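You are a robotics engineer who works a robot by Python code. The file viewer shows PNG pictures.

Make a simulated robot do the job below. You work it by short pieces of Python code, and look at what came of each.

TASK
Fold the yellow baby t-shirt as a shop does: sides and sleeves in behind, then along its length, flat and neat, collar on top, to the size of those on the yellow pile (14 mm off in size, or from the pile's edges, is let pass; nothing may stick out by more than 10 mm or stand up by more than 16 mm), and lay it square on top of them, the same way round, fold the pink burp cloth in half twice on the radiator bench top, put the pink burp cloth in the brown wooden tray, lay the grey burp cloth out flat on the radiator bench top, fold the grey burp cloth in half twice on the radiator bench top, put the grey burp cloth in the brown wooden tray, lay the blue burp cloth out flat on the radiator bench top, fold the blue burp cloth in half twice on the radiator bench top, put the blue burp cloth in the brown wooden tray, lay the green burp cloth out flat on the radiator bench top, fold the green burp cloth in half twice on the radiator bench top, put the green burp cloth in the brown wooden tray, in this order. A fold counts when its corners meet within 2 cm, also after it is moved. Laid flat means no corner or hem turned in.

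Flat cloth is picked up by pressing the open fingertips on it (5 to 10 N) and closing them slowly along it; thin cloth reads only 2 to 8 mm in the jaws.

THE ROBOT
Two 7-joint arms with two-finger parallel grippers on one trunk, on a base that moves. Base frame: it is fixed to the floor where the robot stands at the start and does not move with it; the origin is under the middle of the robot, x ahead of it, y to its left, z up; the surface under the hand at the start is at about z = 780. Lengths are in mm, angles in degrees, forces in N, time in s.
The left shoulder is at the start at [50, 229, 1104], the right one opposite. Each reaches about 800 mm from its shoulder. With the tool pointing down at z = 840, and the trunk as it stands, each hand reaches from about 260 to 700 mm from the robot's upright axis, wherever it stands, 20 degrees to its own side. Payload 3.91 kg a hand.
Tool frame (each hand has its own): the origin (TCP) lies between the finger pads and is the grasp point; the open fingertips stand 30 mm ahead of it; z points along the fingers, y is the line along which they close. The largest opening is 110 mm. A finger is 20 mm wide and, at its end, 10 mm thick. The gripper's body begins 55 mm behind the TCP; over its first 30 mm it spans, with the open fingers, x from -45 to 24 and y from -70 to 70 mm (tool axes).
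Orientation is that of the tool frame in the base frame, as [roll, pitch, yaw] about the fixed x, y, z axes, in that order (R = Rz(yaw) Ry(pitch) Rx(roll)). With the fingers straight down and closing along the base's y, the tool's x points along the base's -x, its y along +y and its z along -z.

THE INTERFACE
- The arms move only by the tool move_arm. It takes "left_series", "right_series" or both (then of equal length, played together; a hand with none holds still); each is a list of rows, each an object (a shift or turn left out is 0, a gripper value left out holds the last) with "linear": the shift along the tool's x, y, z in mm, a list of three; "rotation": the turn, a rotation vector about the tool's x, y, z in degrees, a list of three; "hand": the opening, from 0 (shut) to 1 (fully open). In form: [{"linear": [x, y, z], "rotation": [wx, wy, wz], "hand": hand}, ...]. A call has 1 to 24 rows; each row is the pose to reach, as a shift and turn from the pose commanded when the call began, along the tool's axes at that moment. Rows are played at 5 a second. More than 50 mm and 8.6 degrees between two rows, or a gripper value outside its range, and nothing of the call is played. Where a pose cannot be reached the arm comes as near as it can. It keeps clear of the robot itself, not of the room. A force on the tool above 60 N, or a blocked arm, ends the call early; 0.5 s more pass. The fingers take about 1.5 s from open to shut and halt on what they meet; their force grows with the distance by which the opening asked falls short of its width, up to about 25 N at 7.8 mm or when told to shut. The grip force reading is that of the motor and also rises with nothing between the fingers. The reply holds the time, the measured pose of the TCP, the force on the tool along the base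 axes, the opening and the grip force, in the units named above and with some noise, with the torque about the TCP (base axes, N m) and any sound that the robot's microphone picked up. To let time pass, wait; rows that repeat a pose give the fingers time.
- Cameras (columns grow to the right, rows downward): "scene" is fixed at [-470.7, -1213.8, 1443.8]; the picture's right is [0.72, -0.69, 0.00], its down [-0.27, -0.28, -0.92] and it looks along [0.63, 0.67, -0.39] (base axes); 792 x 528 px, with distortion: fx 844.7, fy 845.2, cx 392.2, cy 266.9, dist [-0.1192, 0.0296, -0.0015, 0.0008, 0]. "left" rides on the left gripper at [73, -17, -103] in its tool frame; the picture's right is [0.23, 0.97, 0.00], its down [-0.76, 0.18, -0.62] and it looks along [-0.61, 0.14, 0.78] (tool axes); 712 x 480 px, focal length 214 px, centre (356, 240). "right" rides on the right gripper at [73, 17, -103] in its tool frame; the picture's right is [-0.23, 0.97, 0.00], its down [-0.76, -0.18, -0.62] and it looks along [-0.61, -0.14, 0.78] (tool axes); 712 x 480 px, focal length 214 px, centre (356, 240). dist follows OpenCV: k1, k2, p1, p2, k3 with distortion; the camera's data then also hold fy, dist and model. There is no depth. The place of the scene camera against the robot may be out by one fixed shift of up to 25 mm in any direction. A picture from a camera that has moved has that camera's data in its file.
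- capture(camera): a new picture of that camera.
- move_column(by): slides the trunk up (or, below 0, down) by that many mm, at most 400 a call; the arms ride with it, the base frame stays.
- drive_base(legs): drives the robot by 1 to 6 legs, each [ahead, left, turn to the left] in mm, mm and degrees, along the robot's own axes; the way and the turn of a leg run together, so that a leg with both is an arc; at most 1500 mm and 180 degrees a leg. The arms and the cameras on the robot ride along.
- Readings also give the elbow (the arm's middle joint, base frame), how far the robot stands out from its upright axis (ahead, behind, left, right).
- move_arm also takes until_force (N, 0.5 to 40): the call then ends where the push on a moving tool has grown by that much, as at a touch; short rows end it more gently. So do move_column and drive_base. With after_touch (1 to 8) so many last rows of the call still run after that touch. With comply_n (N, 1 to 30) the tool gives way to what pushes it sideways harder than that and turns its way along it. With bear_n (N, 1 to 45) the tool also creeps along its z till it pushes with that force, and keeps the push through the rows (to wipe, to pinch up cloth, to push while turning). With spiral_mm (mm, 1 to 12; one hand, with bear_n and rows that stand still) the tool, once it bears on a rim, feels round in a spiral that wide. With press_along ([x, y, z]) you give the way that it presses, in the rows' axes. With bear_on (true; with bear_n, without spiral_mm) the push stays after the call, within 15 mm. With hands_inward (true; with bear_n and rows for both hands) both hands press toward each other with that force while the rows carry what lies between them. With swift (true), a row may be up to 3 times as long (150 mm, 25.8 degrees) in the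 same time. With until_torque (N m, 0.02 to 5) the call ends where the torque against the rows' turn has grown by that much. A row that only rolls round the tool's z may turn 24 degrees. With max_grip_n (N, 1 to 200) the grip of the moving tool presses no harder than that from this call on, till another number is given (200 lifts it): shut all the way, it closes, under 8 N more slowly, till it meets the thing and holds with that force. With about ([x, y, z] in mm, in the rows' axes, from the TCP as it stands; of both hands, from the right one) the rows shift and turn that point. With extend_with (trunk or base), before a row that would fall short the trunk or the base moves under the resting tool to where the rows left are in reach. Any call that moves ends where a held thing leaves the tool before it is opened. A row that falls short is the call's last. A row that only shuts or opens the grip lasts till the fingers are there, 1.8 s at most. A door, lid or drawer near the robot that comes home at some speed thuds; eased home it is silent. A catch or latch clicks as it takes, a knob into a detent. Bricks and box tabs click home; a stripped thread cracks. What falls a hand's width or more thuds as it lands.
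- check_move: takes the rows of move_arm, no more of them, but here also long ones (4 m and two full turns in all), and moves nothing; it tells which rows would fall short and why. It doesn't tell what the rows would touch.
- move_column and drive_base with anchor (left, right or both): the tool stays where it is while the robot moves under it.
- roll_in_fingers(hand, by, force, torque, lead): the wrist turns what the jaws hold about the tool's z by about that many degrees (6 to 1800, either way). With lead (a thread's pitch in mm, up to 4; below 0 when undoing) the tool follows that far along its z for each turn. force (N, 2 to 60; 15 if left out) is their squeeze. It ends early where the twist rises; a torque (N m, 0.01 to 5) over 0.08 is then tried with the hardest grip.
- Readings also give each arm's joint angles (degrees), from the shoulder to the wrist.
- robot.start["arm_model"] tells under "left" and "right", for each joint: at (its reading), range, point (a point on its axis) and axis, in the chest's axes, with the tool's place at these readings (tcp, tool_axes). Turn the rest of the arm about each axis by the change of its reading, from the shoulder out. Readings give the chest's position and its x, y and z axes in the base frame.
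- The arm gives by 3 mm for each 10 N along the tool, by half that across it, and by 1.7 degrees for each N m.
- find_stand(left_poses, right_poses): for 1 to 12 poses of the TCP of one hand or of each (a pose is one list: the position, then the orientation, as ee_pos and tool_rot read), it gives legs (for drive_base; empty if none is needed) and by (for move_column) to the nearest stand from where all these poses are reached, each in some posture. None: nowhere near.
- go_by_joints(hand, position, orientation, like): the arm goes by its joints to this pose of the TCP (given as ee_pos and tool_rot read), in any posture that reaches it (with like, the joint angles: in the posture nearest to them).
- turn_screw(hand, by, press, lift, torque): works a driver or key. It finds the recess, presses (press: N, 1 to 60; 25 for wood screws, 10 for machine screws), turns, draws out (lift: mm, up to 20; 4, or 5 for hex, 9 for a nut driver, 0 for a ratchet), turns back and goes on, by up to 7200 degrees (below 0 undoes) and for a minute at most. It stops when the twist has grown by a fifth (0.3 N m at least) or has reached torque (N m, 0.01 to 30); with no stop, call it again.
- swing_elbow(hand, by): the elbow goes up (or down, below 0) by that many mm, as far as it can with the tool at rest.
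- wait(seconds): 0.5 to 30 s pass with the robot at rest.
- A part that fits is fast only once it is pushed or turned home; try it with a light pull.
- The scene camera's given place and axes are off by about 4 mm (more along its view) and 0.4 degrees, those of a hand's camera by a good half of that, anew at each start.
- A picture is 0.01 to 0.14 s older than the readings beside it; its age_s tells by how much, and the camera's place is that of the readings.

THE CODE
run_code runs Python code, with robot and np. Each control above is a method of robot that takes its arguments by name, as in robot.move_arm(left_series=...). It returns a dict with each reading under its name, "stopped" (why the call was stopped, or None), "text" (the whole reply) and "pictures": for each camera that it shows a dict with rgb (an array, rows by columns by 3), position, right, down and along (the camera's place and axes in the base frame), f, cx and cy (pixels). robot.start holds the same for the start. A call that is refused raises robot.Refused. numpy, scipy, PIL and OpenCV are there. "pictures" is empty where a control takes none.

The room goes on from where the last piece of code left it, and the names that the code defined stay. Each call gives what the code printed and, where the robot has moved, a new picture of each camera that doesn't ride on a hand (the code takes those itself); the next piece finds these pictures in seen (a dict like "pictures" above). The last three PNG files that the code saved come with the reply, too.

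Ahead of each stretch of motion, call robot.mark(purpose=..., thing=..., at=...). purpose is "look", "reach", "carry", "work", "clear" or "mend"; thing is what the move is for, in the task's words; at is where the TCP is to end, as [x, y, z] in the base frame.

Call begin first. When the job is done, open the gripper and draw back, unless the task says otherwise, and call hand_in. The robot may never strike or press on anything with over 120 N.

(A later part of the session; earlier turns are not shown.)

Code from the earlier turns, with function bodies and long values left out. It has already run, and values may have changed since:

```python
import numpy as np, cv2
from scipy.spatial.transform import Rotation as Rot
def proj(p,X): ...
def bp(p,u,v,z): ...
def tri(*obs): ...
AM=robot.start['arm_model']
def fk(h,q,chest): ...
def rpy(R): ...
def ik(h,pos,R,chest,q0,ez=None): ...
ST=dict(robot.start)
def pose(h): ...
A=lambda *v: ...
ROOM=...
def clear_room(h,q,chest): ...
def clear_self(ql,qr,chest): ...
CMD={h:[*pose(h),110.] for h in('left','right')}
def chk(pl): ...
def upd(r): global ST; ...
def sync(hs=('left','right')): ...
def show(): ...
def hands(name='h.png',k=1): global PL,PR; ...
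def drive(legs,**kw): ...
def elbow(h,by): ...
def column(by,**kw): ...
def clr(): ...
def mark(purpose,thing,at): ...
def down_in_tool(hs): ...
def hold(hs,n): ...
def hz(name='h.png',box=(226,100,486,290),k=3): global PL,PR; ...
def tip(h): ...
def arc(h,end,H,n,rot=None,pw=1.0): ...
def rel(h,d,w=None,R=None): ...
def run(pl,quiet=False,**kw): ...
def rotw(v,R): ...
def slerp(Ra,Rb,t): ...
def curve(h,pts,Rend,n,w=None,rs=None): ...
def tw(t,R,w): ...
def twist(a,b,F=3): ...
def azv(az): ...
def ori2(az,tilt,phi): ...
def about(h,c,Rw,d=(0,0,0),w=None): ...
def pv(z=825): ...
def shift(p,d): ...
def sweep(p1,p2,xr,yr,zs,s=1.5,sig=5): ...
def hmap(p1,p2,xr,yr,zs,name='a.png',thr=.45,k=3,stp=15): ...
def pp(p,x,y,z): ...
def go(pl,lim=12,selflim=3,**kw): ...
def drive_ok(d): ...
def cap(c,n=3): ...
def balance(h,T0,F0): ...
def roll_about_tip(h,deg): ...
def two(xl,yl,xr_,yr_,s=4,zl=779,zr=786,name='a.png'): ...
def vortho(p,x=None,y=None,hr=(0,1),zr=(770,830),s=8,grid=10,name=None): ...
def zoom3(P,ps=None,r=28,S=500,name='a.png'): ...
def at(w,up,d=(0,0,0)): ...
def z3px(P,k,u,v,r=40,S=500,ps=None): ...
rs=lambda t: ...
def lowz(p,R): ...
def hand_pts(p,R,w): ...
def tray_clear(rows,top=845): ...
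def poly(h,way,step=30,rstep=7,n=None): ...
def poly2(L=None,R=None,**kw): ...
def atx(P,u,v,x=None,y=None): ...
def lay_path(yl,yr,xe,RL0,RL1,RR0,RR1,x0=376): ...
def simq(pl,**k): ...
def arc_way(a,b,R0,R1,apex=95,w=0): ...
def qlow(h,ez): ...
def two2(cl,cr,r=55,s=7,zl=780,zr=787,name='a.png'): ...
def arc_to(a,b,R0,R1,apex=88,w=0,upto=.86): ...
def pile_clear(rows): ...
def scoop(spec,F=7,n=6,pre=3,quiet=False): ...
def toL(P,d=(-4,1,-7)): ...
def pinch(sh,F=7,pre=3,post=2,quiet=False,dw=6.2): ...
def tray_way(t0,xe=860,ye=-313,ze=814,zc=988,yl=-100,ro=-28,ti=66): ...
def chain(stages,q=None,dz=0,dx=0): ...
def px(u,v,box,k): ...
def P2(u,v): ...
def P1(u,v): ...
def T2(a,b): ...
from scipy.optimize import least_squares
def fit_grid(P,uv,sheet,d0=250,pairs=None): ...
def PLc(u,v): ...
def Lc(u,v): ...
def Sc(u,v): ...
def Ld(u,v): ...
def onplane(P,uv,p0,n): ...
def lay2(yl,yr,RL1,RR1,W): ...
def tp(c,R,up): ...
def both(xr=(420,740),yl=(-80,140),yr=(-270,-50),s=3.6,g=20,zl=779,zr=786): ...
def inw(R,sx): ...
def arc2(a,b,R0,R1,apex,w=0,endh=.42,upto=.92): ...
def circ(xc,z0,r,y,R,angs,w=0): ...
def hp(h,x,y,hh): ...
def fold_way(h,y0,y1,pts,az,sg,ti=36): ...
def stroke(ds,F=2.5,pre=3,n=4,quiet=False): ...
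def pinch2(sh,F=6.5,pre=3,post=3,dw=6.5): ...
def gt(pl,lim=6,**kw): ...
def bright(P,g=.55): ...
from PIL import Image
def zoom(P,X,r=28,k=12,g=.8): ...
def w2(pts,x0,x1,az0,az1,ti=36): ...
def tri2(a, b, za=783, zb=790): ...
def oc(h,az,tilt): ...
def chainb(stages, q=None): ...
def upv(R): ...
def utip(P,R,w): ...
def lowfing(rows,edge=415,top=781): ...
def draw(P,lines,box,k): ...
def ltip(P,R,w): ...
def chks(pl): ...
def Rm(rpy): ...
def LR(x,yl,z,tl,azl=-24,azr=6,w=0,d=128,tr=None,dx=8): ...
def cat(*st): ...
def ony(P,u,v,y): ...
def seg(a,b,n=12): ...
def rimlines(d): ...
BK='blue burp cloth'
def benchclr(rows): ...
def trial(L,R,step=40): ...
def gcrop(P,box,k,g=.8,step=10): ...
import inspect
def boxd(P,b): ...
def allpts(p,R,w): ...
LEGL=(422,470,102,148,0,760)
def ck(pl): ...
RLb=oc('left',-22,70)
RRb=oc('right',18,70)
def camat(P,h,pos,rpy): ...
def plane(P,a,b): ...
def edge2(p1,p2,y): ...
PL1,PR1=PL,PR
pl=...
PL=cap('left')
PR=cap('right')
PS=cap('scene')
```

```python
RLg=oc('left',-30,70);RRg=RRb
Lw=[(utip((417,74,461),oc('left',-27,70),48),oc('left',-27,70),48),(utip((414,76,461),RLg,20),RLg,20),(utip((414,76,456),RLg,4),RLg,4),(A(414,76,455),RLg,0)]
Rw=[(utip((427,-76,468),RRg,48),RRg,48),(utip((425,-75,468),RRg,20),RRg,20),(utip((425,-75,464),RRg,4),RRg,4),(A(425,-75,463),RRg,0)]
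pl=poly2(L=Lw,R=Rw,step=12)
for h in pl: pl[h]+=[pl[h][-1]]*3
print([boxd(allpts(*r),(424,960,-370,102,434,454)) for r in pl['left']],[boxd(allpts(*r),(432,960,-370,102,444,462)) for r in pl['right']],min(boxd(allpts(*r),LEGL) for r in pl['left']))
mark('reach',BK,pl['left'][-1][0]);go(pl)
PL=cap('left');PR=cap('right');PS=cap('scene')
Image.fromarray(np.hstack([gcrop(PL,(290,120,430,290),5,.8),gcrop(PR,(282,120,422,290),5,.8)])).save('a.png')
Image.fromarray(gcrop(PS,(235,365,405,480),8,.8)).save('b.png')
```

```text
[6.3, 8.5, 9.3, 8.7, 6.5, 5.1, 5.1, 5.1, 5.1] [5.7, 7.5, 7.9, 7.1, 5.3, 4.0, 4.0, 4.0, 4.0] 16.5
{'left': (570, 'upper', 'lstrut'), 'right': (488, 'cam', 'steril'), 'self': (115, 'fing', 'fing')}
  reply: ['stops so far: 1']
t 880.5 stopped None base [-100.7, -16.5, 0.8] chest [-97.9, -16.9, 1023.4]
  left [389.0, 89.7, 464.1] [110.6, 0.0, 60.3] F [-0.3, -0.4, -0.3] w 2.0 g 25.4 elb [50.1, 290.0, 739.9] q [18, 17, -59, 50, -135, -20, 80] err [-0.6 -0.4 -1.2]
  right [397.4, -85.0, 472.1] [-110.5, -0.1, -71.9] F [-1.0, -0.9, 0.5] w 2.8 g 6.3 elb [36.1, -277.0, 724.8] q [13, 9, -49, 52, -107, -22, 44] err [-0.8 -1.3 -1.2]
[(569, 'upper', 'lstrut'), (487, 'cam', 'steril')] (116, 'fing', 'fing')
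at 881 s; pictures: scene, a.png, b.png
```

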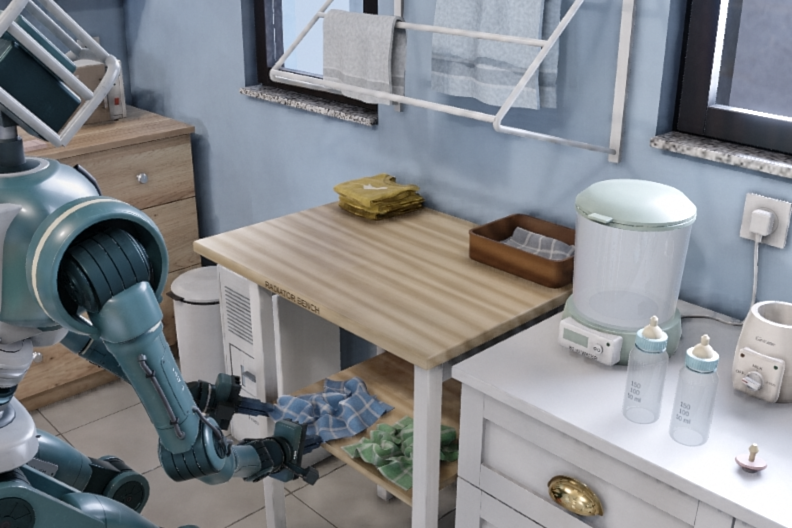

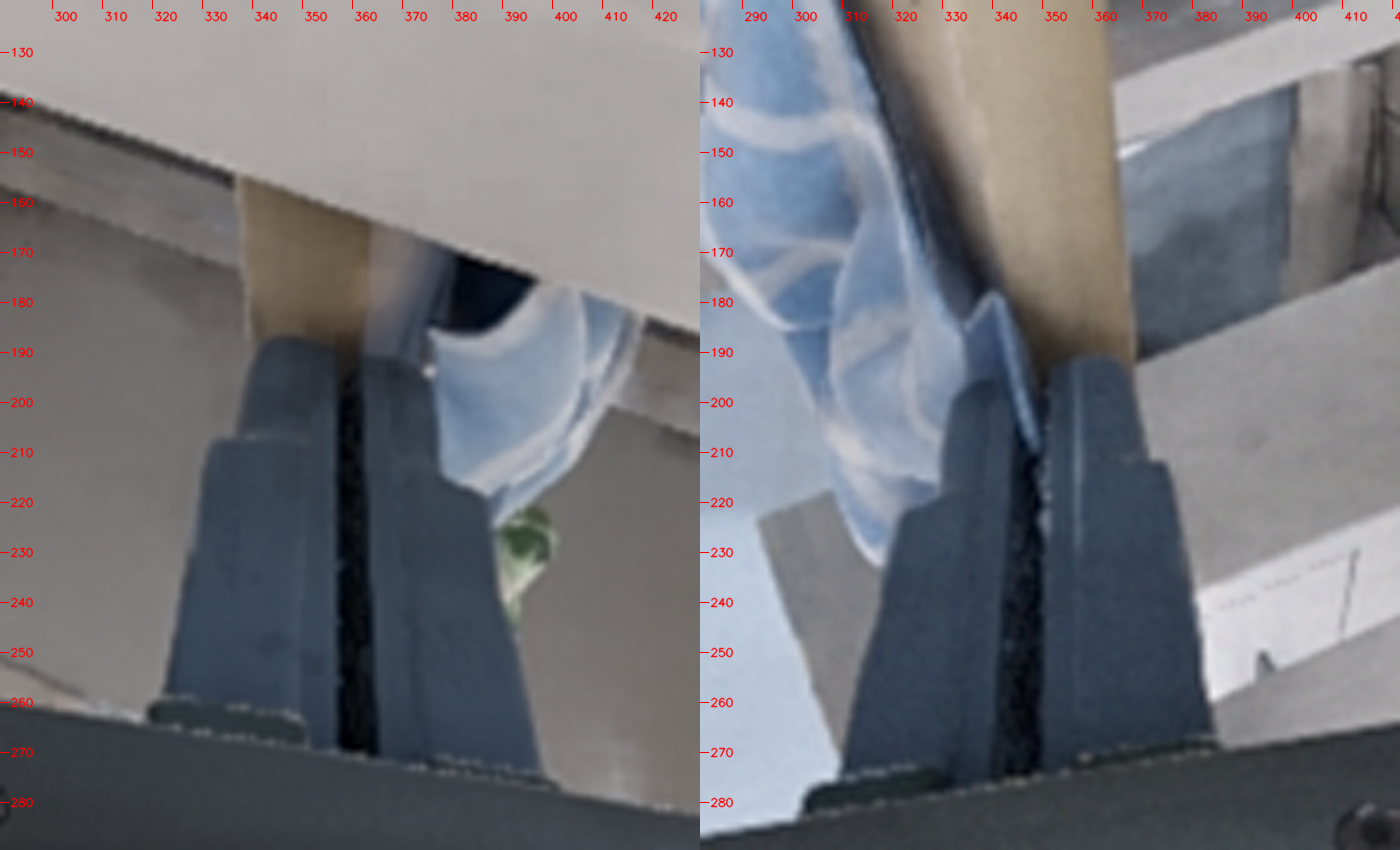

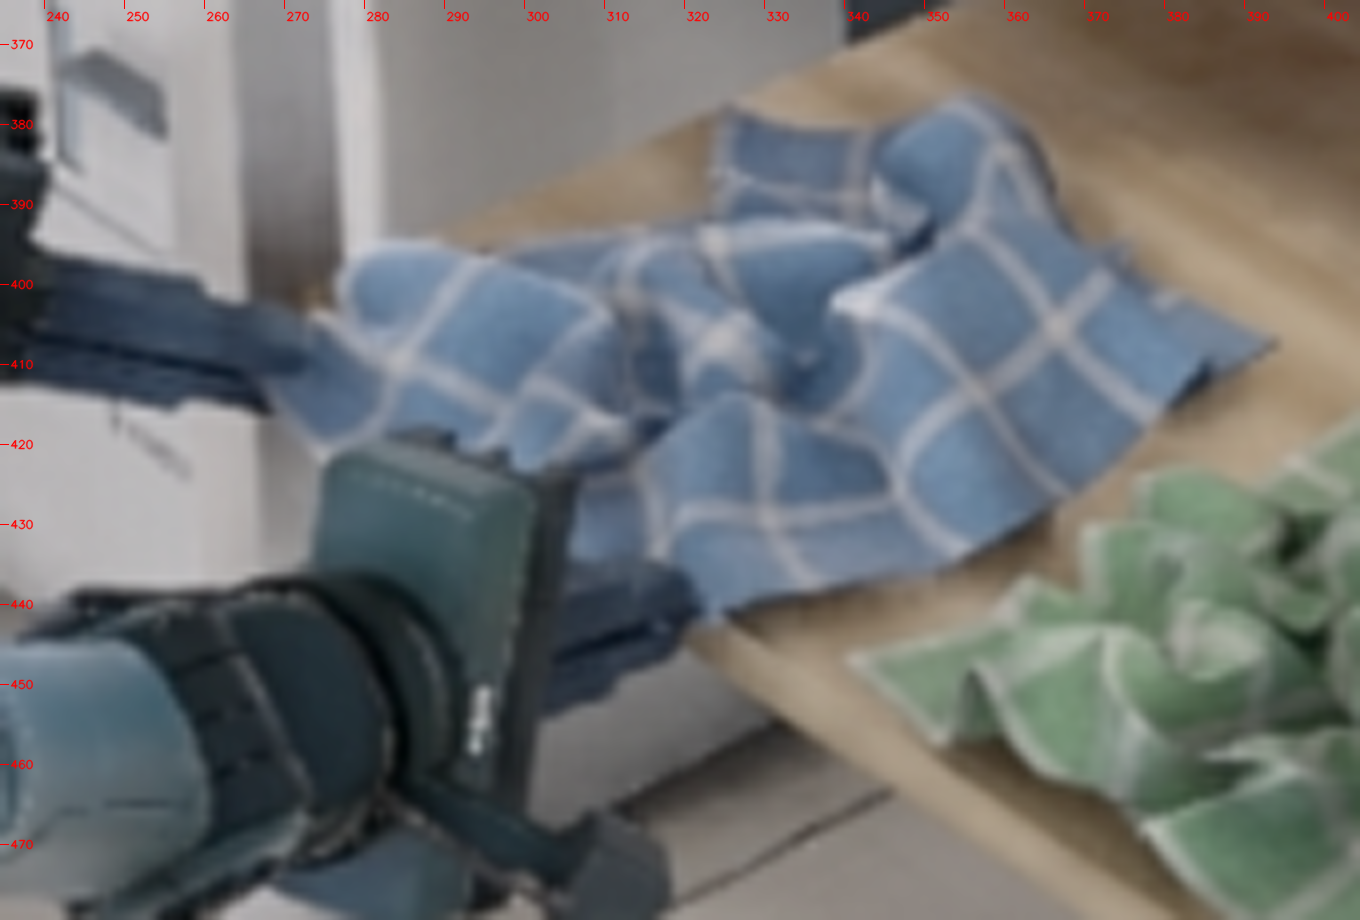

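```python
def two(l,r,azl,azr,tl,tr=None,w=0): return dict(L=[(A(*l),oc('left',azl,tl),w)],R=[(A(*r),oc('right',azr,tl if tr is None else tr),w)])
W=cat(two((392,78,480),(402,-75,488),-31,24,68),two((365,84,560),(372,-78,568),-35,33,61),two((355,96,660),(360,-84,668),-35,35,54),two((352,112,830),(357,-92,838),-35,35,46))
pl=trial(W['L'],W['R'],step=38)
```

```text
11 {'left': (296, 'body', 'bar'), 'lefterr': 0.0, 'right': (288, 'body', 'bar'), 'righterr': 0.0, 'self': (118, 'fing', 'fing')} {'left': [21, 28, -17, 134, -139, 91, 100], 'right': [19, -5, -12, 132, -164, 107, 79]} [(28.4, 'legL', 0), (27.3, 'shelf', 0)]
    check: every row is in reach
at 881 s; pictures: scene
```

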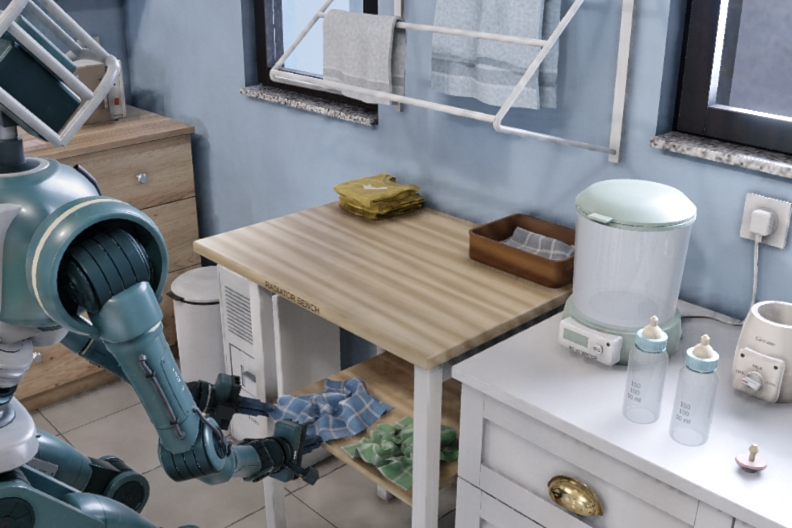

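```python
W=cat(two((392,78,480),(402,-75,488),-31,24,68),two((365,84,560),(372,-78,568),-35,34,63),two((355,96,660),(360,-84,668),-36,38,58),two((352,112,830),(357,-92,838),-38,42,58))
pl=trial(W['L'],W['R'],step=38)
mark('carry',BK,pl['left'][-1][0]);go(pl)
PL=cap('left');PR=cap('right');PS=cap('scene')
Image.fromarray(np.hstack([bright(PL,.7)['rgb'],bright(PR,.7)['rgb']])).save('a.png')
Image.fromarray(gcrop(PS,(160,210,420,470),4,.8)).save('b.png')
```

```text
11 {'left': (316, 'body', 'bar'), 'lefterr': 0.0, 'right': (306, 'body', 'bar'), 'righterr': 0.0, 'self': (118, 'fing', 'fing')} {'left': [10, 35, -13, 136, -137, 70, 95], 'right': [11, 0, -7, 134, -150, 91, 71]} [(28.4, 'legL', 0), (27.3, 'shelf', 0)]
    check: every row is in reach
{'left': (316, 'body', 'bar'), 'right': (306, 'body', 'bar'), 'self': (118, 'fing', 'fing')}
  reply: ['stops so far: 1']
t 883.5 stopped None base [-100.7, -16.5, 0.8] chest [-97.8, -16.9, 1023.7]
  left [334.5, 125.6, 845.2] [122.4, 0.1, 52.3] F [0.0, -0.6, -0.3] w 2.0 g 25.2 elb [16.0, 354.0, 755.0] q [10, 28, -12, 135, -139, 75, 90] err [0. 0. 0.]
  right [339.1, -109.0, 852.8] [-122.5, 0.0, -48.2] F [-0.7, -0.9, -0.3] w 2.8 g 5.3 elb [118.0, -498.9, 950.9] q [64, 59, -78, 134, 35, -46, -42] err [ 1.   0.  -1.1]
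[(313, 'body', 'bar'), (306, 'body', 'bar')] (169, 'fing', 'fing')
at 884 s; pictures: scene, a.png, b.png
```

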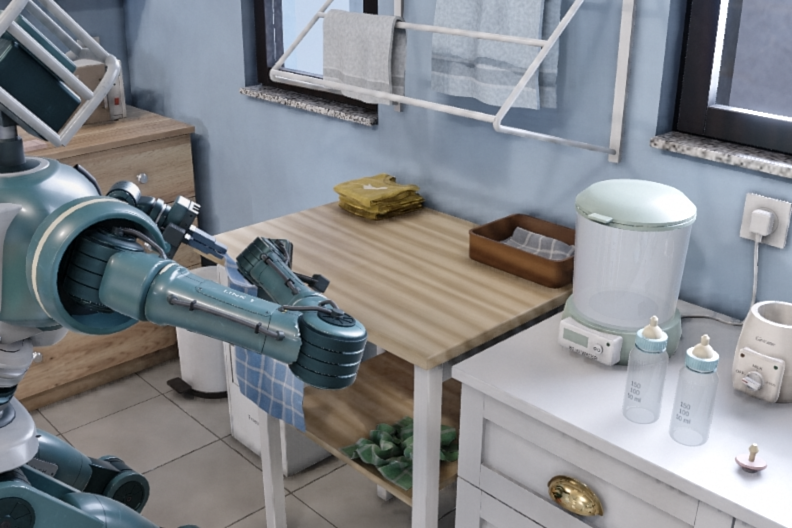

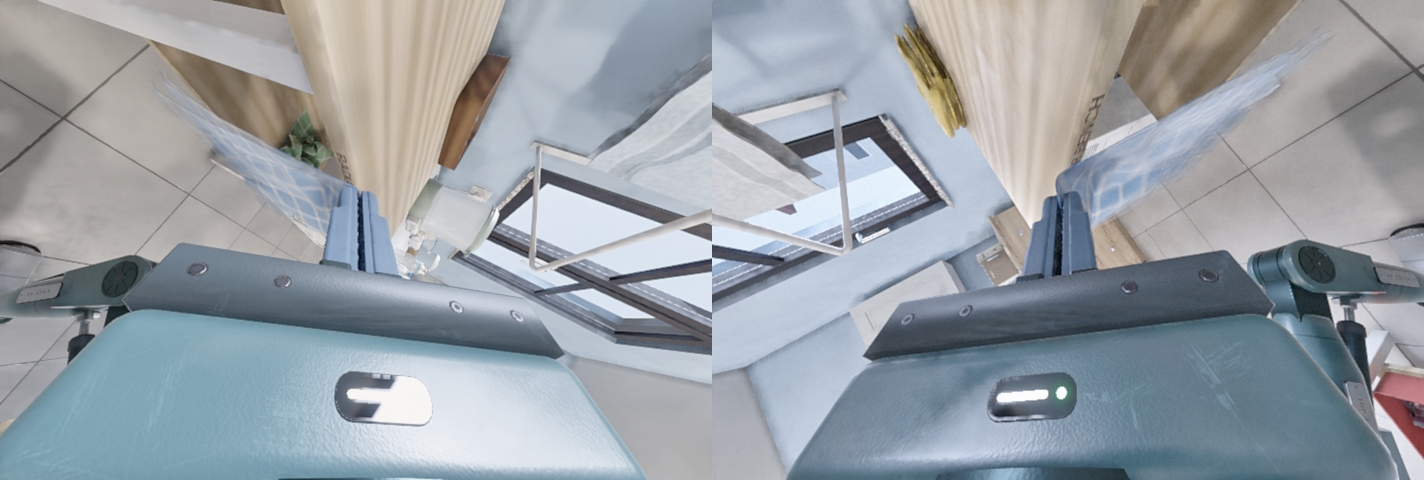

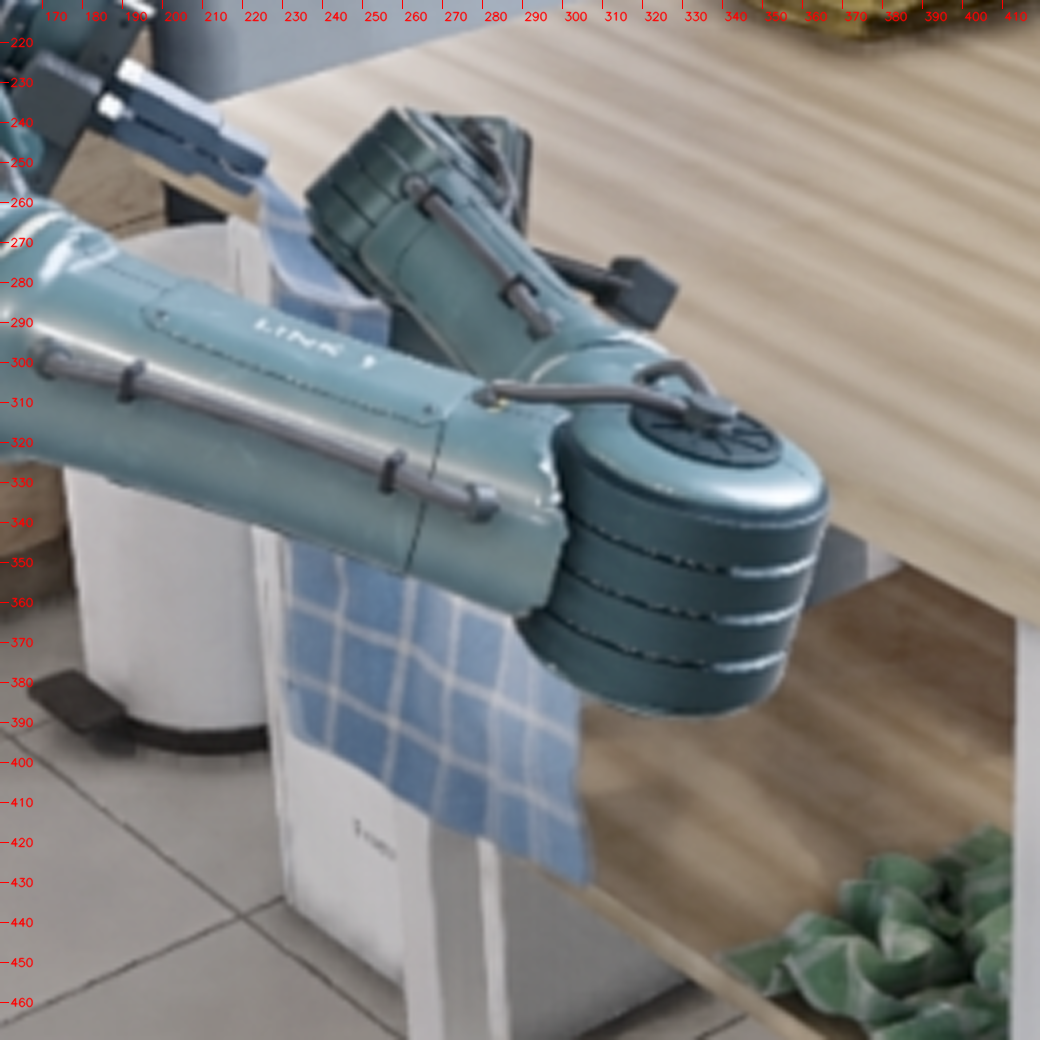

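```python
PL=cap('left');PR=cap('right');PS=cap('scene')
Image.fromarray(gcrop(PS,(0,180,420,520),3,.8,step=20)).save('b.png')
Image.fromarray(np.hstack([gcrop(PL,(140,50,400,290),3,.8,20),gcrop(PR,(320,10,640,250),3,.8,20)])).save('a.png')
print(ROOM if not callable(ROOM) else '')
print(ST['text'] if 'text' in ST else '')
```

```text
{'bar': (array([ 586., -368., 1139.]), array([ 586.,  250., 1139.]), 9), 'lstrut': (array([ 586.,  250., 1130.]), array([ 955.,  246., 1025.]), 9), 'rstrut': (array([ 586., -360., 1130.]), array([ 955., -360., 1025.]), 9), 'bar2': (array([ 665., -368., 1265.]), array([ 665.,  250., 1265.]), 9), 'lup': (array([ 586.,  250., 1139.]), array([ 700.,  250., 1320.]), 9), 'rup': (array([ 586., -368., 1139.]), array([ 700., -368., 1320.]), 9), 'steril': (array([ 715., -535.,  800.]), array([ 715., -535.,  960.]), 95), 'towel': (array([ 835., -315., 1135.]), array([ 835.,    0., 1135.]), 30), 'towel2': (array([ 740.,   25., 1117.]), array([ 740.,  225., 1117.]), 32)}
time: 883.5
left_ee_pos: [334.5, 125.6, 845.2]
left_tool_rot: [122.4, 0.1, 52.3]
left_ft_force: [0.0, -0.6, -0.3]
left_wrist_torque: [-0.02, -0.05, 0.04]
left_width: 2.0
left_grasp_force: 25.2
left_joint angles: [10.1, 27.6, -11.5, 135.3, -138.8, 75.1, 89.9]
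left_elbow: [16.0, 354.0, 755.0]
right_ee_pos: [339.1, -109.0, 852.8]
right_tool_rot: [-122.5, 0.0, -48.2]
right_ft_force: [-0.7, -0.9, -0.3]
right_wrist_torque: [0.1, -0.08, 0.02]
right_width: 2.8
right_grasp_force: 5.3
right_joint angles: [64.3, 58.9, -77.7, 134.0, 35.0, -45.9, -42.2]
right_elbow: [118.0, -498.9, 950.9]
left joints allow a turn about the tool's z of: [340.0, -90.0]
right joints allow a turn about the tool's z of: [280.0, -190.0]
trunk travel left (down, up): [-244.0, 259.0]
robot x, y, heading: [-100.7, -16.5, 0.8]
stands out: [460.0, 300.0, 440.0, 550.0]
chest position: [-97.8, -16.9, 1023.7]
chest axes: [[0.9999, 0.0105, -0.0001], [-0.0105, 0.9999, 0.0], [0.0001, 0.0, 1.0]]
stops so far: 1
at 886 s; pictures: b.png, a.png
```

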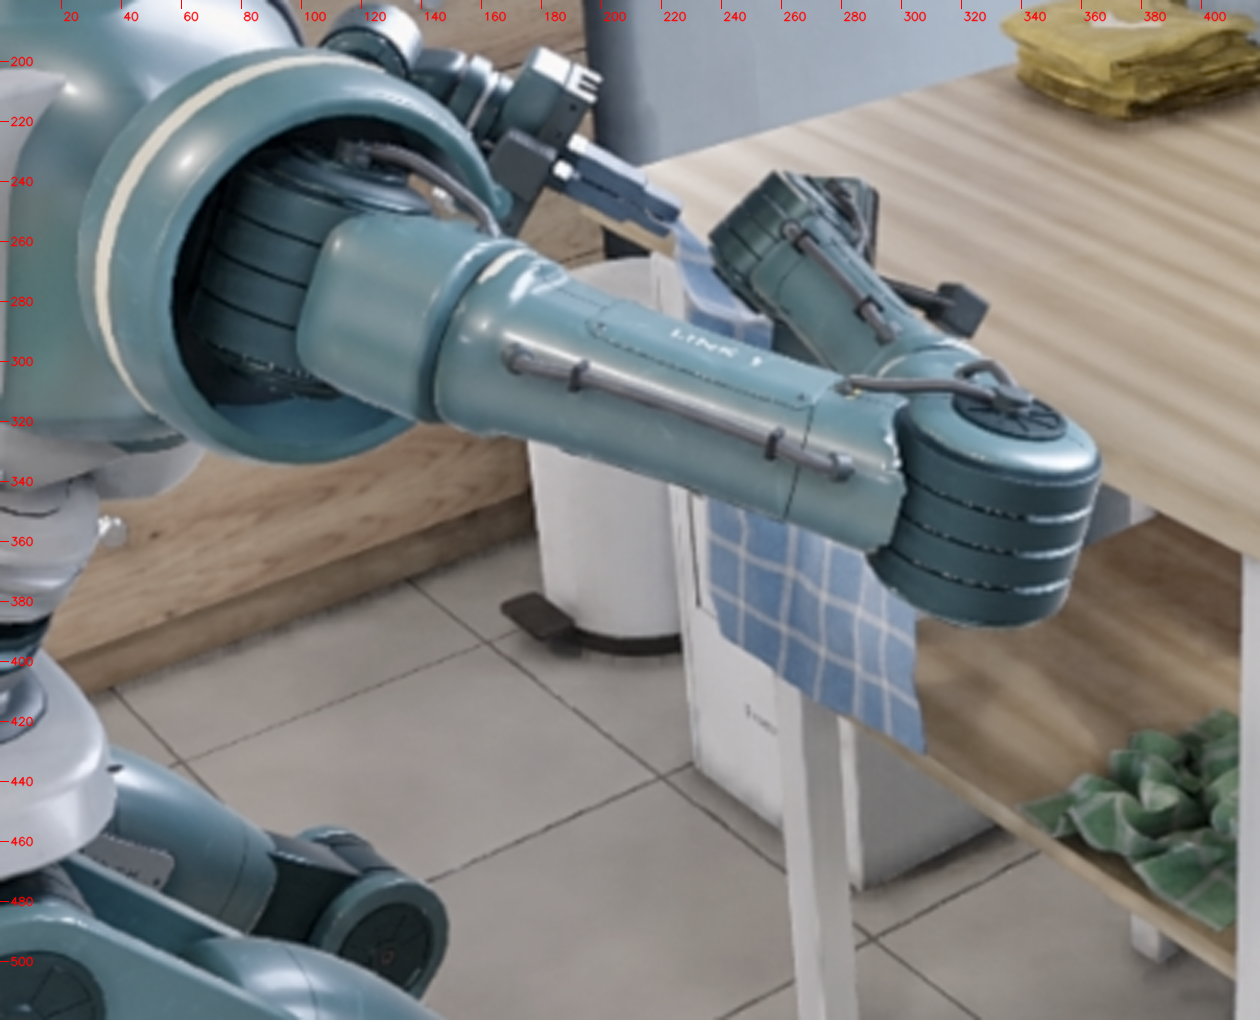

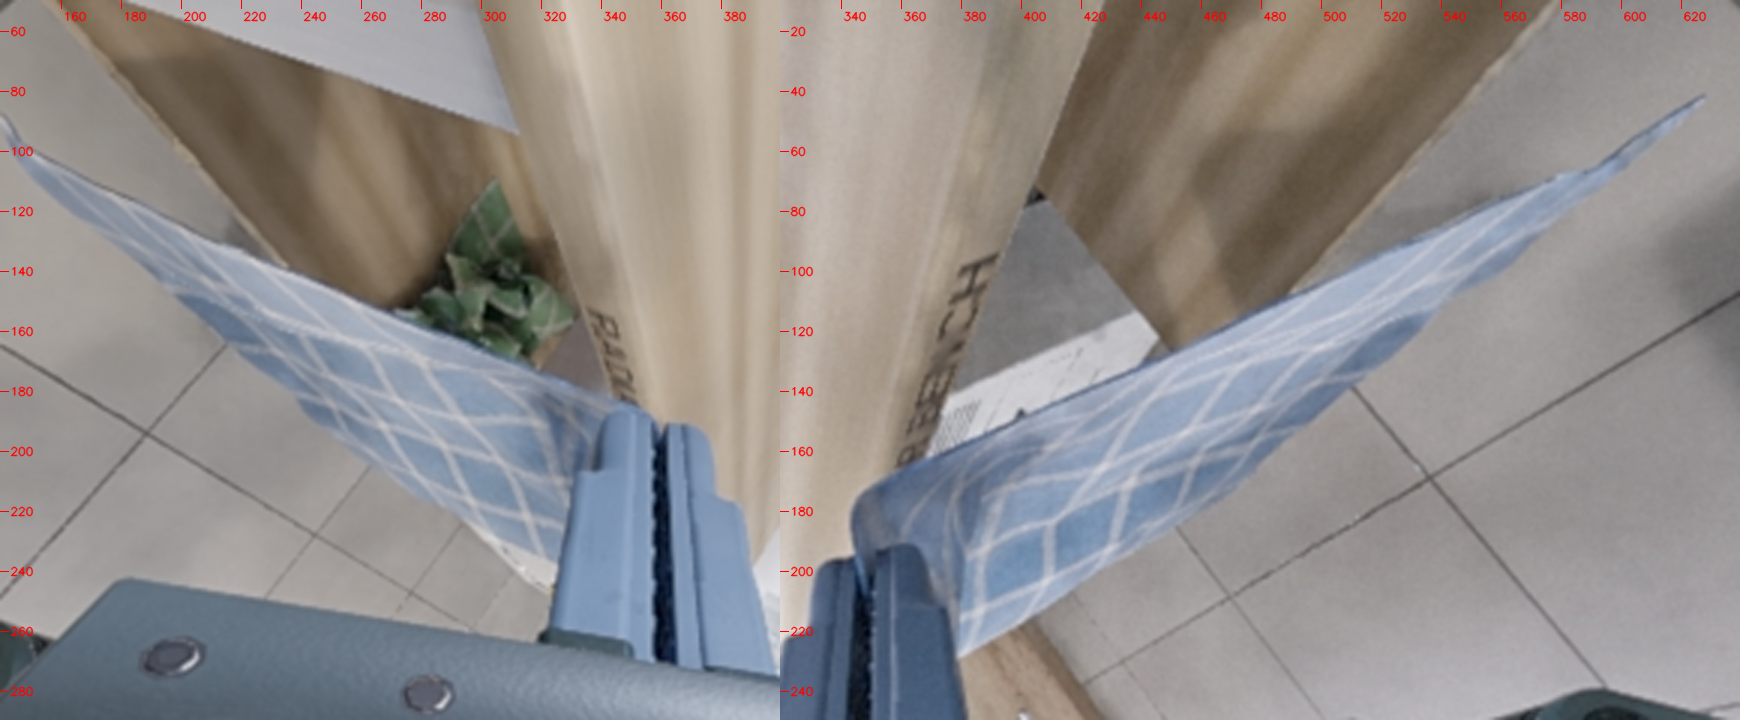

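```python
print('BL',tri((PL,139,88),(PS,240,391)),'BR',tri((PR,628,42),(PS,307,430)))
for n,(u,v) in dict(dress1=(40,408),dress2=(176,357),bin_l=(181,385),bin_f=(215,397),pedal=(172,385),heat=(231,434)).items(): print(n,bp(PS,u,v,0).round(0))
for z in(350,400,450,500): print('bin top',z,bp(PS,205,283,z).round(0),bp(PS,170,285,z).round(0))
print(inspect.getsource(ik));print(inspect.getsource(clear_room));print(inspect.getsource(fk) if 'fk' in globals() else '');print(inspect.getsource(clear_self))
```

```text
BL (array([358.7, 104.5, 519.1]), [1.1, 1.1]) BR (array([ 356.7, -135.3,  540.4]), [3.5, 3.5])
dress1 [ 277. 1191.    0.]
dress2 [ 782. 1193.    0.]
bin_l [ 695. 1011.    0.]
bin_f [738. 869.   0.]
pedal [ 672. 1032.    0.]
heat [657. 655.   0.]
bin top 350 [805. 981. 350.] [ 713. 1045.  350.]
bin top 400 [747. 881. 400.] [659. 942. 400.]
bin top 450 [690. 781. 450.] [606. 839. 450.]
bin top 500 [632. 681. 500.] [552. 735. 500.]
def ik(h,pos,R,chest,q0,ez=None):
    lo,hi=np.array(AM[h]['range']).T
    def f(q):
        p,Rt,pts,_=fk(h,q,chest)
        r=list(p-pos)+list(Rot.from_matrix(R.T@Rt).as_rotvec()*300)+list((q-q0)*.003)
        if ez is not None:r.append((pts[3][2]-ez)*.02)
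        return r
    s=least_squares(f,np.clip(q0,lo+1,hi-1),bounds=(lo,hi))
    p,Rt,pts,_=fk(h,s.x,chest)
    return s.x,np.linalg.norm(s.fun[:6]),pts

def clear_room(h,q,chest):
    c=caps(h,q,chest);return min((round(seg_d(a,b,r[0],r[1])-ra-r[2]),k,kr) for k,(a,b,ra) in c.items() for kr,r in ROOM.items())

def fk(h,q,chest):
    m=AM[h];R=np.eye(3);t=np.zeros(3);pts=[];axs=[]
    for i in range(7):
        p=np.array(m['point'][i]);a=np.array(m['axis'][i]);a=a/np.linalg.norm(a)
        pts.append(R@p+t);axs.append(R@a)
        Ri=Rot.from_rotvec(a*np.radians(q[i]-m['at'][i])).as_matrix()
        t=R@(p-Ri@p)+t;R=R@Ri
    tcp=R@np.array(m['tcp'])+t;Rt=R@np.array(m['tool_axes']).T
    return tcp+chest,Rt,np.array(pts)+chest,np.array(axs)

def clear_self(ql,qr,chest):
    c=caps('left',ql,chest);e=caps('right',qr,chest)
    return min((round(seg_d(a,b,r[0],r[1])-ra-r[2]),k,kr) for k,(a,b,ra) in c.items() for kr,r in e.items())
at 886 s; pictures: none, as the robot has not moved
```

```python
def Rz(a): return Rot.from_euler('z',a,degrees=True).as_matrix()
def bnow(): return list(ST['robot x, y, heading'])
def xfer(p,R,b_from,b_to):
    M=Rz(b_to[2]-b_from[2]);return A(b_to[0],b_to[1],0)+M@(np.asarray(p,float)-A(b_from[0],b_from[1],0)),M@R
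def wayfrom(W,b):   # way given for base stand b -> the same arm motion for the present stand
    return {k:[xfer(t,R,b,bnow())+(w,) for t,R,w in v] for k,v in W.items()}
for hd,bx,dy,azl,azr in((20,20,160,25,85),(25,10,160,30,85),(30,0,170,35,88),(35,-10,190,40,90),(40,-20,220,45,92)):
    b=(bx,200,hd);y=200+dy
    Wt=two((446,y,825),(660,y,832),azl,azr,46)
    Wn=wayfrom(Wt,b);print(hd,[Wn[k][0][0].round() for k in 'LR'])
    pl=poly2(L=Wn['L'],R=Wn['R'],step=35);w,q=simq(pl)
    print('  self',w['self'][:3],{h:q[h].round().astype(int).tolist() for h in pl},w['lefterr'],w['righterr'],ck(pl))
```

```text
20 [array([354.,  -5., 825.]), array([556., -76., 832.])]
  self (135, 'fing', 'fing') {'left': [59, 12, -72, 120, -164, 115, 172], 'right': [78, 27, -74, 63, 103, -56, -130]} 1.1 0 every row is in reach
25 [array([363., -49., 825.]), array([ 558., -137.,  832.])]
  self (140, 'fing', 'fing') {'left': [60, 4, -73, 111, -164, 114, 172], 'right': [77, 35, -74, 67, 103, -55, -128]} 4.3 0 every row is in reach
30 [array([372., -86., 825.]), array([ 558., -190.,  832.])]
  self (145, 'fing', 'fing') {'left': [62, -2, -74, 103, -164, 112, 172], 'right': [76, 40, -72, 67, 106, -57, -132]} 6.2 0 every row is in reach
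35 [array([ 383., -116.,  825.]), array([ 560., -236.,  832.])]
  self (149, 'fing', 'fing') {'left': [64, -7, -75, 95, -164, 109, 172], 'right': [76, 44, -72, 66, 108, -57, -135]} 5.8 0 every row is in reach
40 [array([ 399., -141.,  825.]), array([ 565., -276.,  832.])]
  self (152, 'body', 'body') {'left': [65, -11, -75, 87, -164, 106, 172], 'right': [76, 46, -71, 63, 109, -58, -137]} 2.6 0 every row is in reach
at 886 s; pictures: scene
```

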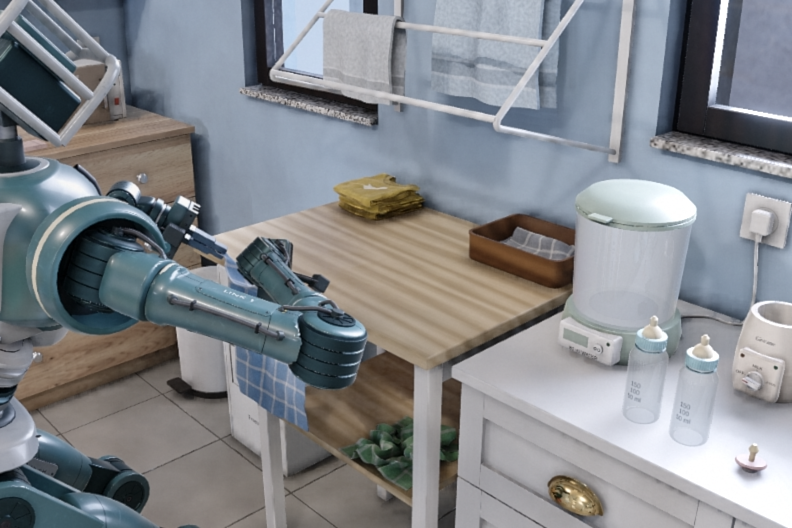

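```python
ch=np.array(ST['chest position'],float);lo,hi=np.array(AM['left']['range']).T
def scan(h,t,R,q0,ezs=(700,780,860,940,1020),chest=None):
    out=[];lo,hi=np.array(AM[h]['range']).T
    for ez in ezs:
        q,e,pts=ik(h,t-30*R[:,2],R,ch if chest is None else chest,np.array(q0,float),ez=ez);out.append((round(e,1),int(np.minimum(q-lo,hi-q).min()),q.round().astype(int).tolist(),pts[3].round().astype(int).tolist()))
    return out
for hd,bx,dy,azl,tl in((30,0,170,35,62),(30,0,170,25,62),(35,-10,230,30,62),(35,-10,230,30,72),(45,-20,280,35,65)):
    t,R=xfer((446,200+dy,825),oc('left',azl,tl),(bx,200,hd),bnow());print(hd,azl,tl,t.round())
    for o in scan('left',t,R,[40,20,-50,115,-150,80,130]): print('    ',o)
```

```text
30 35 62 [372. -86. 825.]
     (np.float64(64.6), 0, [69, 1, -81, 105, -164, 110, 172], [244, 196, 918])
     (np.float64(64.6), 0, [69, 1, -81, 105, -164, 110, 172], [244, 196, 918])
     (np.float64(64.6), 0, [69, 1, -81, 105, -164, 110, 172], [244, 196, 918])
     (np.float64(64.6), 0, [69, 1, -81, 105, -164, 110, 172], [244, 196, 918])
     (np.float64(64.6), 0, [69, 1, -81, 105, -164, 110, 172], [244, 196, 918])
30 25 62 [372. -86. 825.]
     (np.float64(46.5), 0, [70, 6, -84, 111, -164, 101, 172], [244, 227, 919])
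     (np.float64(46.5), 0, [70, 6, -84, 111, -164, 101, 172], [244, 227, 919])
     (np.float64(46.5), 0, [70, 6, -84, 111, -164, 101, 172], [245, 227, 920])
     (np.float64(46.5), 0, [70, 6, -84, 111, -164, 101, 172], [245, 227, 920])
     (np.float64(46.5), 0, [70, 6, -84, 111, -164, 101, 172], [245, 227, 920])
35 30 62 [406. -83. 825.]
     (np.float64(37.9), 0, [71, 8, -85, 106, -164, 95, 172], [246, 234, 926])
     (np.float64(37.9), 0, [71, 8, -85, 106, -164, 95, 172], [246, 234, 926])
     (np.float64(37.9), 0, [71, 8, -85, 106, -164, 95, 172], [246, 234, 926])
     (np.float64(37.9), 0, [71, 8, -85, 106, -164, 95, 172], [246, 234, 926])
     (np.float64(37.9), 0, [71, 8, -85, 106, -164, 95, 172], [246, 234, 926])
35 30 72 [406. -83. 825.]
     (np.float64(80.4), 0, [76, 8, -88, 107, -164, 94, 172], [252, 237, 947])
     (np.float64(80.4), 0, [76, 8, -88, 107, -164, 94, 172], [252, 237, 947])
     (np.float64(80.4), 0, [76, 8, -88, 107, -164, 94, 172], [252, 237, 947])
     (np.float64(80.4), 0, [76, 8, -88, 107, -164, 94, 172], [252, 237, 947])
     (np.float64(80.4), 0, [76, 8, -88, 107, -164, 94, 172], [252, 237, 947])
45 35 65 [ 429. -141.  825.]
     (np.float64(39.1), 0, [75, 0, -89, 95, -164, 86, 172], [251, 193, 942])
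     (np.float64(39.1), 0, [75, 0, -89, 95, -164, 86, 172], [251, 193, 942])
     (np.float64(39.1), 0, [75, 0, -89, 95, -164, 86, 172], [251, 193, 942])
     (np.float64(39.1), 0, [75, 0, -89, 95, -164, 86, 172], [251, 193, 942])
     (np.float64(39.1), 0, [75, 0, -89, 95, -164, 86, 172], [251, 193, 942])
at 886 s; pictures: none, as the robot has not moved
```

```python
def Rx(a): return Rot.from_euler('x',a,degrees=True).as_matrix()
def Ry(a): return Rot.from_euler('y',a,degrees=True).as_matrix()
def marg(h,t,R,q0,chest=None):
    lo,hi=np.array(AM[h]['range']).T;c=ch if chest is None else chest;pos=t-30*R[:,2];mid=(lo+hi)/2;half=(hi-lo)/2
    def f(q):
        p,Rt,pts,_=fk(h,q,c);return list(p-pos)+list(Rot.from_matrix(R.T@Rt).as_rotvec()*300)+list(.05*np.maximum(0,30-(half-abs(q-mid))))+list((q-q0)*.003)
    s=least_squares(f,np.clip(q0,lo+1,hi-1),bounds=(lo,hi));q=s.x
    return round(float(np.linalg.norm(s.fun[:6])),1),int(np.minimum(q-lo,hi-q).min()),q.round().astype(int).tolist(),fk(h,q,c)[2][3].round().astype(int).tolist()
qLf=np.array([40,20,-50,100,-140,80,110.]);qRn=np.array([70,40,-75,80,80,-50,-90.])
print('P4')
for hd,bx,dy in((0,60,100),(0,60,200),(20,20,250),(30,0,300),(40,-20,330)):
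    b=(bx,200,hd);y=200+dy
    for azl,tl in((20,42),(35,40)):
        print(hd,bx,dy,'L',azl,tl,marg('left',*xfer((440,y,815),oc('left',azl,tl),b,bnow()),qLf))
    print('        R',marg('right',*xfer((653,y,822),oc('right',78,45),b,bnow()),qRn))
print('P1')
def P1R(h,lean,phi): return Rx(phi)@Ry(-lean)@Rz(-90)@oc(h,0,0)
for hd,bx,dy in((0,47,0),(0,47,100),(0,80,150)):
    b=(bx,200,hd);y=200+dy
    for lean,phi in((0,15),(15,15),(15,30)):
        R=P1R('left',lean,phi);print(hd,bx,dy,'L',lean,phi,R[:,2].round(2),R[:,0].round(2),marg('left',*xfer((653,y,815),R,b,bnow()),qLf))
    print('        R',marg('right',*xfer((440,y,822),P1R('right',25,35),b,bnow()),qRn))
```

```text
P4
0 60 100 L 20 42 (65.9, 0, [42, 31, -60, 138, -164, 115, 172], [145, 359, 829])
0 60 100 L 35 40 (113.2, 0, [37, 29, -51, 132, -164, 115, 172], [131, 350, 810])
        R (0.0, 31, [74, 9, -71, 62, 92, -59, -125], [252, -275, 947])
0 60 200 L 20 42 (28.6, 0, [39, 45, -53, 144, -160, 115, 172], [107, 419, 851])
0 60 200 L 35 40 (66.4, 0, [27, 43, -41, 143, -164, 115, 172], [73, 416, 823])
        R (0.0, 14, [84, -8, -88, 42, 110, -49, -128], [254, -180, 992])
20 20 250 L 20 42 (0.0, 8, [58, 32, -66, 126, -153, 102, 164], [186, 361, 885])
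20 20 250 L 35 40 (0.0, 0, [56, 23, -64, 120, -157, 115, 172], [200, 318, 869])
        R (0.0, 35, [77, 12, -71, 54, 88, -53, -116], [252, -293, 959])
30 0 300 L 20 42 (0.0, 15, [63, 27, -69, 113, -148, 89, 154], [210, 335, 902])
30 0 300 L 35 40 (0.0, 5, [65, 20, -70, 108, -151, 101, 167], [225, 299, 903])
        R (0.0, 41, [77, 19, -70, 52, 87, -52, -113], [246, -327, 962])
40 -20 330 L 20 42 (0.0, 21, [71, 16, -76, 97, -143, 77, 149], [240, 281, 931])
40 -20 330 L 35 40 (0.0, 12, [70, 9, -74, 92, -148, 90, 160], [245, 243, 924])
        R (0.0, 52, [76, 30, -70, 55, 87, -51, -111], [225, -383, 963])
P1
0 47 0 L 0 15 [ 0.    0.26 -0.97] [1. 0. 0.] (6.7, 0, [91, -23, -99, 8, -93, 97, 31], [230, 74, 1026])
0 47 0 L 15 15 [ 0.26  0.25 -0.93] [ 0.97 -0.07  0.25] (0.0, 18, [95, -5, -101, 51, -100, 88, 55], [259, 168, 1046])
0 47 0 L 15 30 [ 0.26  0.48 -0.84] [ 0.97 -0.13  0.22] (0.0, 4, [94, -18, -110, 33, -101, 95, 47], [241, 98, 1036])
        R (0.0, 10, [44, 29, -53, 133, 44, -85, 86], [156, -382, 833])
0 47 100 L 0 15 [ 0.    0.26 -0.97] [1. 0. 0.] (0.0, 24, [101, 2, -117, 44, -75, 89, 40], [259, 203, 1072])
0 47 100 L 15 15 [ 0.26  0.25 -0.93] [ 0.97 -0.07  0.25] (0.0, 29, [97, 13, -103, 69, -100, 86, 55], [256, 265, 1058])
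0 47 100 L 15 30 [ 0.26  0.48 -0.84] [ 0.97 -0.13  0.22] (0.0, 24, [102, 2, -117, 61, -95, 89, 54], [258, 204, 1078])
        R (0.0, 22, [54, 13, -67, 122, 37, -85, 96], [206, -296, 852])
0 80 150 L 0 15 [ 0.    0.26 -0.97] [1. 0. 0.] (0.0, 28, [105, 15, -117, 66, -77, 87, 47], [248, 275, 1094])
0 80 150 L 15 15 [ 0.26  0.25 -0.93] [ 0.97 -0.07  0.25] (0.0, 29, [99, 25, -104, 84, -101, 86, 59], [238, 325, 1066])
0 80 150 L 15 30 [ 0.26  0.48 -0.84] [ 0.97 -0.13  0.22] (0.0, 26, [106, 13, -119, 79, -97, 88, 61], [249, 265, 1098])
        R (0.0, 25, [63, 5, -78, 119, 36, -84, 110], [232, -254, 888])
at 886 s; pictures: none, as the robot has not moved
```

```python
for n,(u,v) in dict(b1=(642,415),b2=(690,438),ster=(622,355)).items(): print(n,bp(PS,u,v,790).round(0))
for z in(930,950): print(bp(PS,654,317,z).round(0),bp(PS,704,336,z).round(0))
bT=(-35,60,40)
def laypath(y0):
    return cat(two((218,495,830),(385,372,837),3,80,52),two((280,y0+80,825),(475,y0+5,832),13,80,46),two((442,y0,820),(657,y0,827),26,82,42,44))
Wn=wayfrom(laypath(390),bT);pl=poly2(L=Wn['L'],R=Wn['R'],step=35);w,q=simq(pl)
print(len(pl['left']),w['self'],w['lefterr'],w['righterr'],{h:q[h].round().astype(int).tolist() for h in pl},ck(pl))
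print('spacing',[round(np.linalg.norm((a[0]+30*a[1][:,2]-b[0]-30*b[1][:,2])[:2])) for a,b in zip(pl['left'],pl['right'])])
print([xfer(tip(h),np.eye(3),bnow(),bT)[0].round() for h in CMD])
pts=fk('right',q['right'],ch)[2];print([xfer(p,np.eye(3),bnow(),(-35,-450,40))[0].round() for p in pts[[1,3,5]]])
```

```text
b1 [ 503. -735.  790.]
b2 [ 500. -815.  790.]
ster [ 638. -616.  790.]
[ 535. -716.  930.] [ 532. -794.  930.]
[ 496. -735.  950.] [ 494. -811.  950.]
11 (136, 'body', 'body', 5) 0 0 {'left': [53, 2, -52, 92, -164, 90, 133], 'right': [79, 25, -68, 42, 94, -55, -125]} every row is in reach
spacing [210, 207, 192, 180, 181, 182, 185, 191, 198, 206, 215]
[array([238., 446., 829.]), array([367., 291., 838.])]
[array([ 151., -594., 1024.]), array([ 444., -502.,  974.]), array([ 636., -271.,  985.])]
at 886 s; pictures: scene
```

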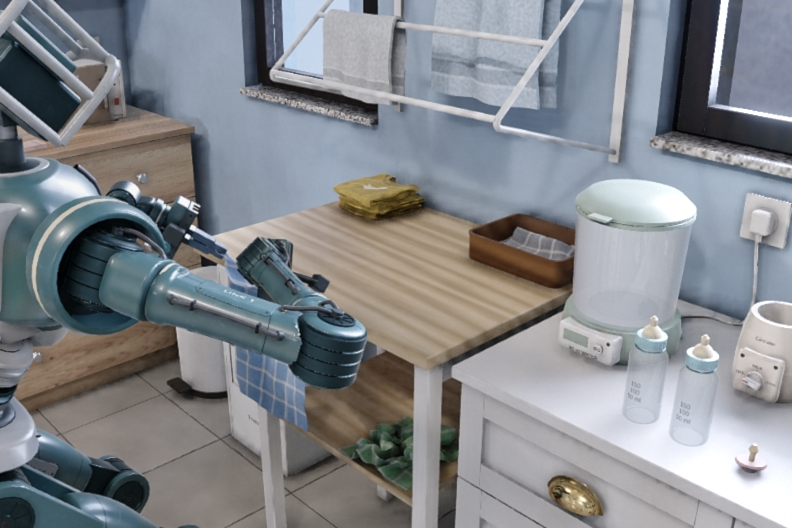

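```python
mark('carry',BK,A(238,446,845))
r=drive([[88,51,39.2]]);print(r['text'][-420:])
print([tip(h).round() for h in CMD])
```

```text
t 888.8 stopped None base [-34.0, 59.1, 39.4] chest [-34.1, 59.0, 1023.7]
  left [212.7, 440.8, 845.0] [122.4, 0.0, 91.2] F [0.3, -0.4, -0.2] w 2.0 g 25.0 elb [-179.1, 418.9, 755.0] q [10, 28, -12, 135, -139, 75, 90] err [0. 0. 0.]
  right [363.3, 261.7, 853.1] [-122.4, 0.0, -9.3] F [0.0, -1.1, -0.2] w 2.8 g 5.8 elb [437.1, -180.0, 951.0] q [64, 59, -78, 134, 35, -46, -42] err [0. 0. 0.]
1, 0.01]
right_width: 2.8
right_grasp_force: 5.8
right_joint angles: [64.2, 58.9, -77.7, 134.1, 34.8, -45.9, -42.0]
right_elbow: [437.1, -180.0, 951.0]
trunk travel left (down, up): [-244.0, 259.0]
robot x, y, heading: [-34.0, 59.1, 39.4]
stands out: [460.0, 300.0, 440.0, 550.0]
chest position: [-34.1, 59.0, 1023.7]
chest axes: [[0.7714, 0.6364, 0.0], [-0.6364, 0.7714, 0.0002], [0.0001, -0.0002, 1.0]]
stops so far: 1
[array([238., 441., 829.]), array([367., 287., 837.])]
at 889 s; pictures: scene
```

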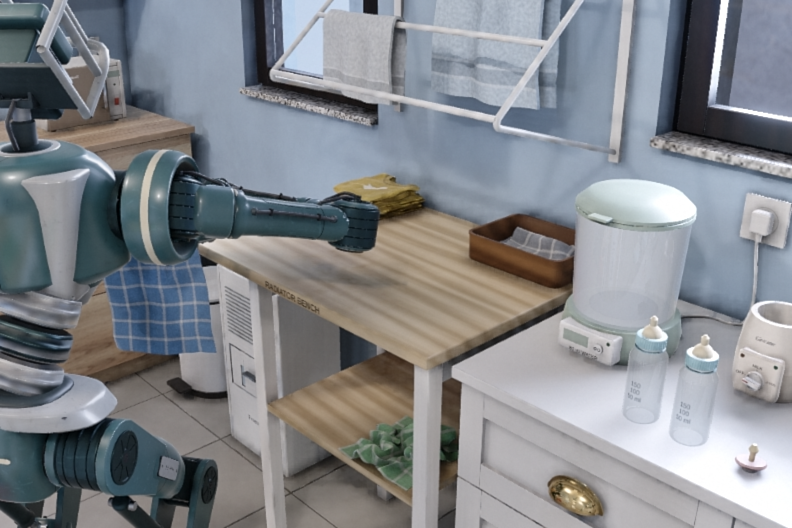

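```python
if 'fk0' not in globals(): fk0=fk
HDG=[None]
def fk(h,q,chest):
    p,R,pts,ax=fk0(h,q,np.zeros(3));M=Rz(ST['robot x, y, heading'][2] if HDG[0] is None else HDG[0])
    return M@p+chest,M@R,pts@M.T+chest,ax@M.T
def hem(rx,ry,ang,d,z,azl,azr,tl,tr):   # right tip, direction (deg) from left tip to right tip, spacing
    return two((rx-d*np.cos(np.radians(ang)),ry-d*np.sin(np.radians(ang)),z),(rx,ry,z+7),azl,azr,tl,tr)
W=cat(hem(385,368,-40,203,830,4,81,53,54),hem(470,392,-25,205,827,11,81,48,50),hem(565,392,-11,209,823,18,82,44,47),hem(657,388,0,215,820,25,82,42,44))
pl=poly2(L=W['L'],R=W['R'],step=32);w,q=simq(pl)
print(len(pl['left']),w,{h:q[h].round().astype(int).tolist() for h in pl},ck(pl),[benchclr(pl[h]) for h in pl])
print('spacing',[round(np.linalg.norm((a[0]+30*a[1][:,2]-b[0]-30*b[1][:,2])[:2])) for a,b in zip(pl['left'],pl['right'])])
```

```text
12 {'left': (241, 'body', 'lstrut', 11), 'lefterr': 0, 'right': (67, 'wrist', 'lstrut', 11), 'righterr': 0, 'self': (140, 'body', 'body', 6)} {'left': [53, 2, -51, 91, -164, 90, 131], 'right': [79, 25, -70, 42, 96, -55, -125]} every row is in reach [(49.2, 'top', 11), (49.7, 'top', 3)]
spacing [207, 206, 196, 179, 176, 179, 183, 188, 194, 200, 208, 215]
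at 890 s; pictures: scene
```

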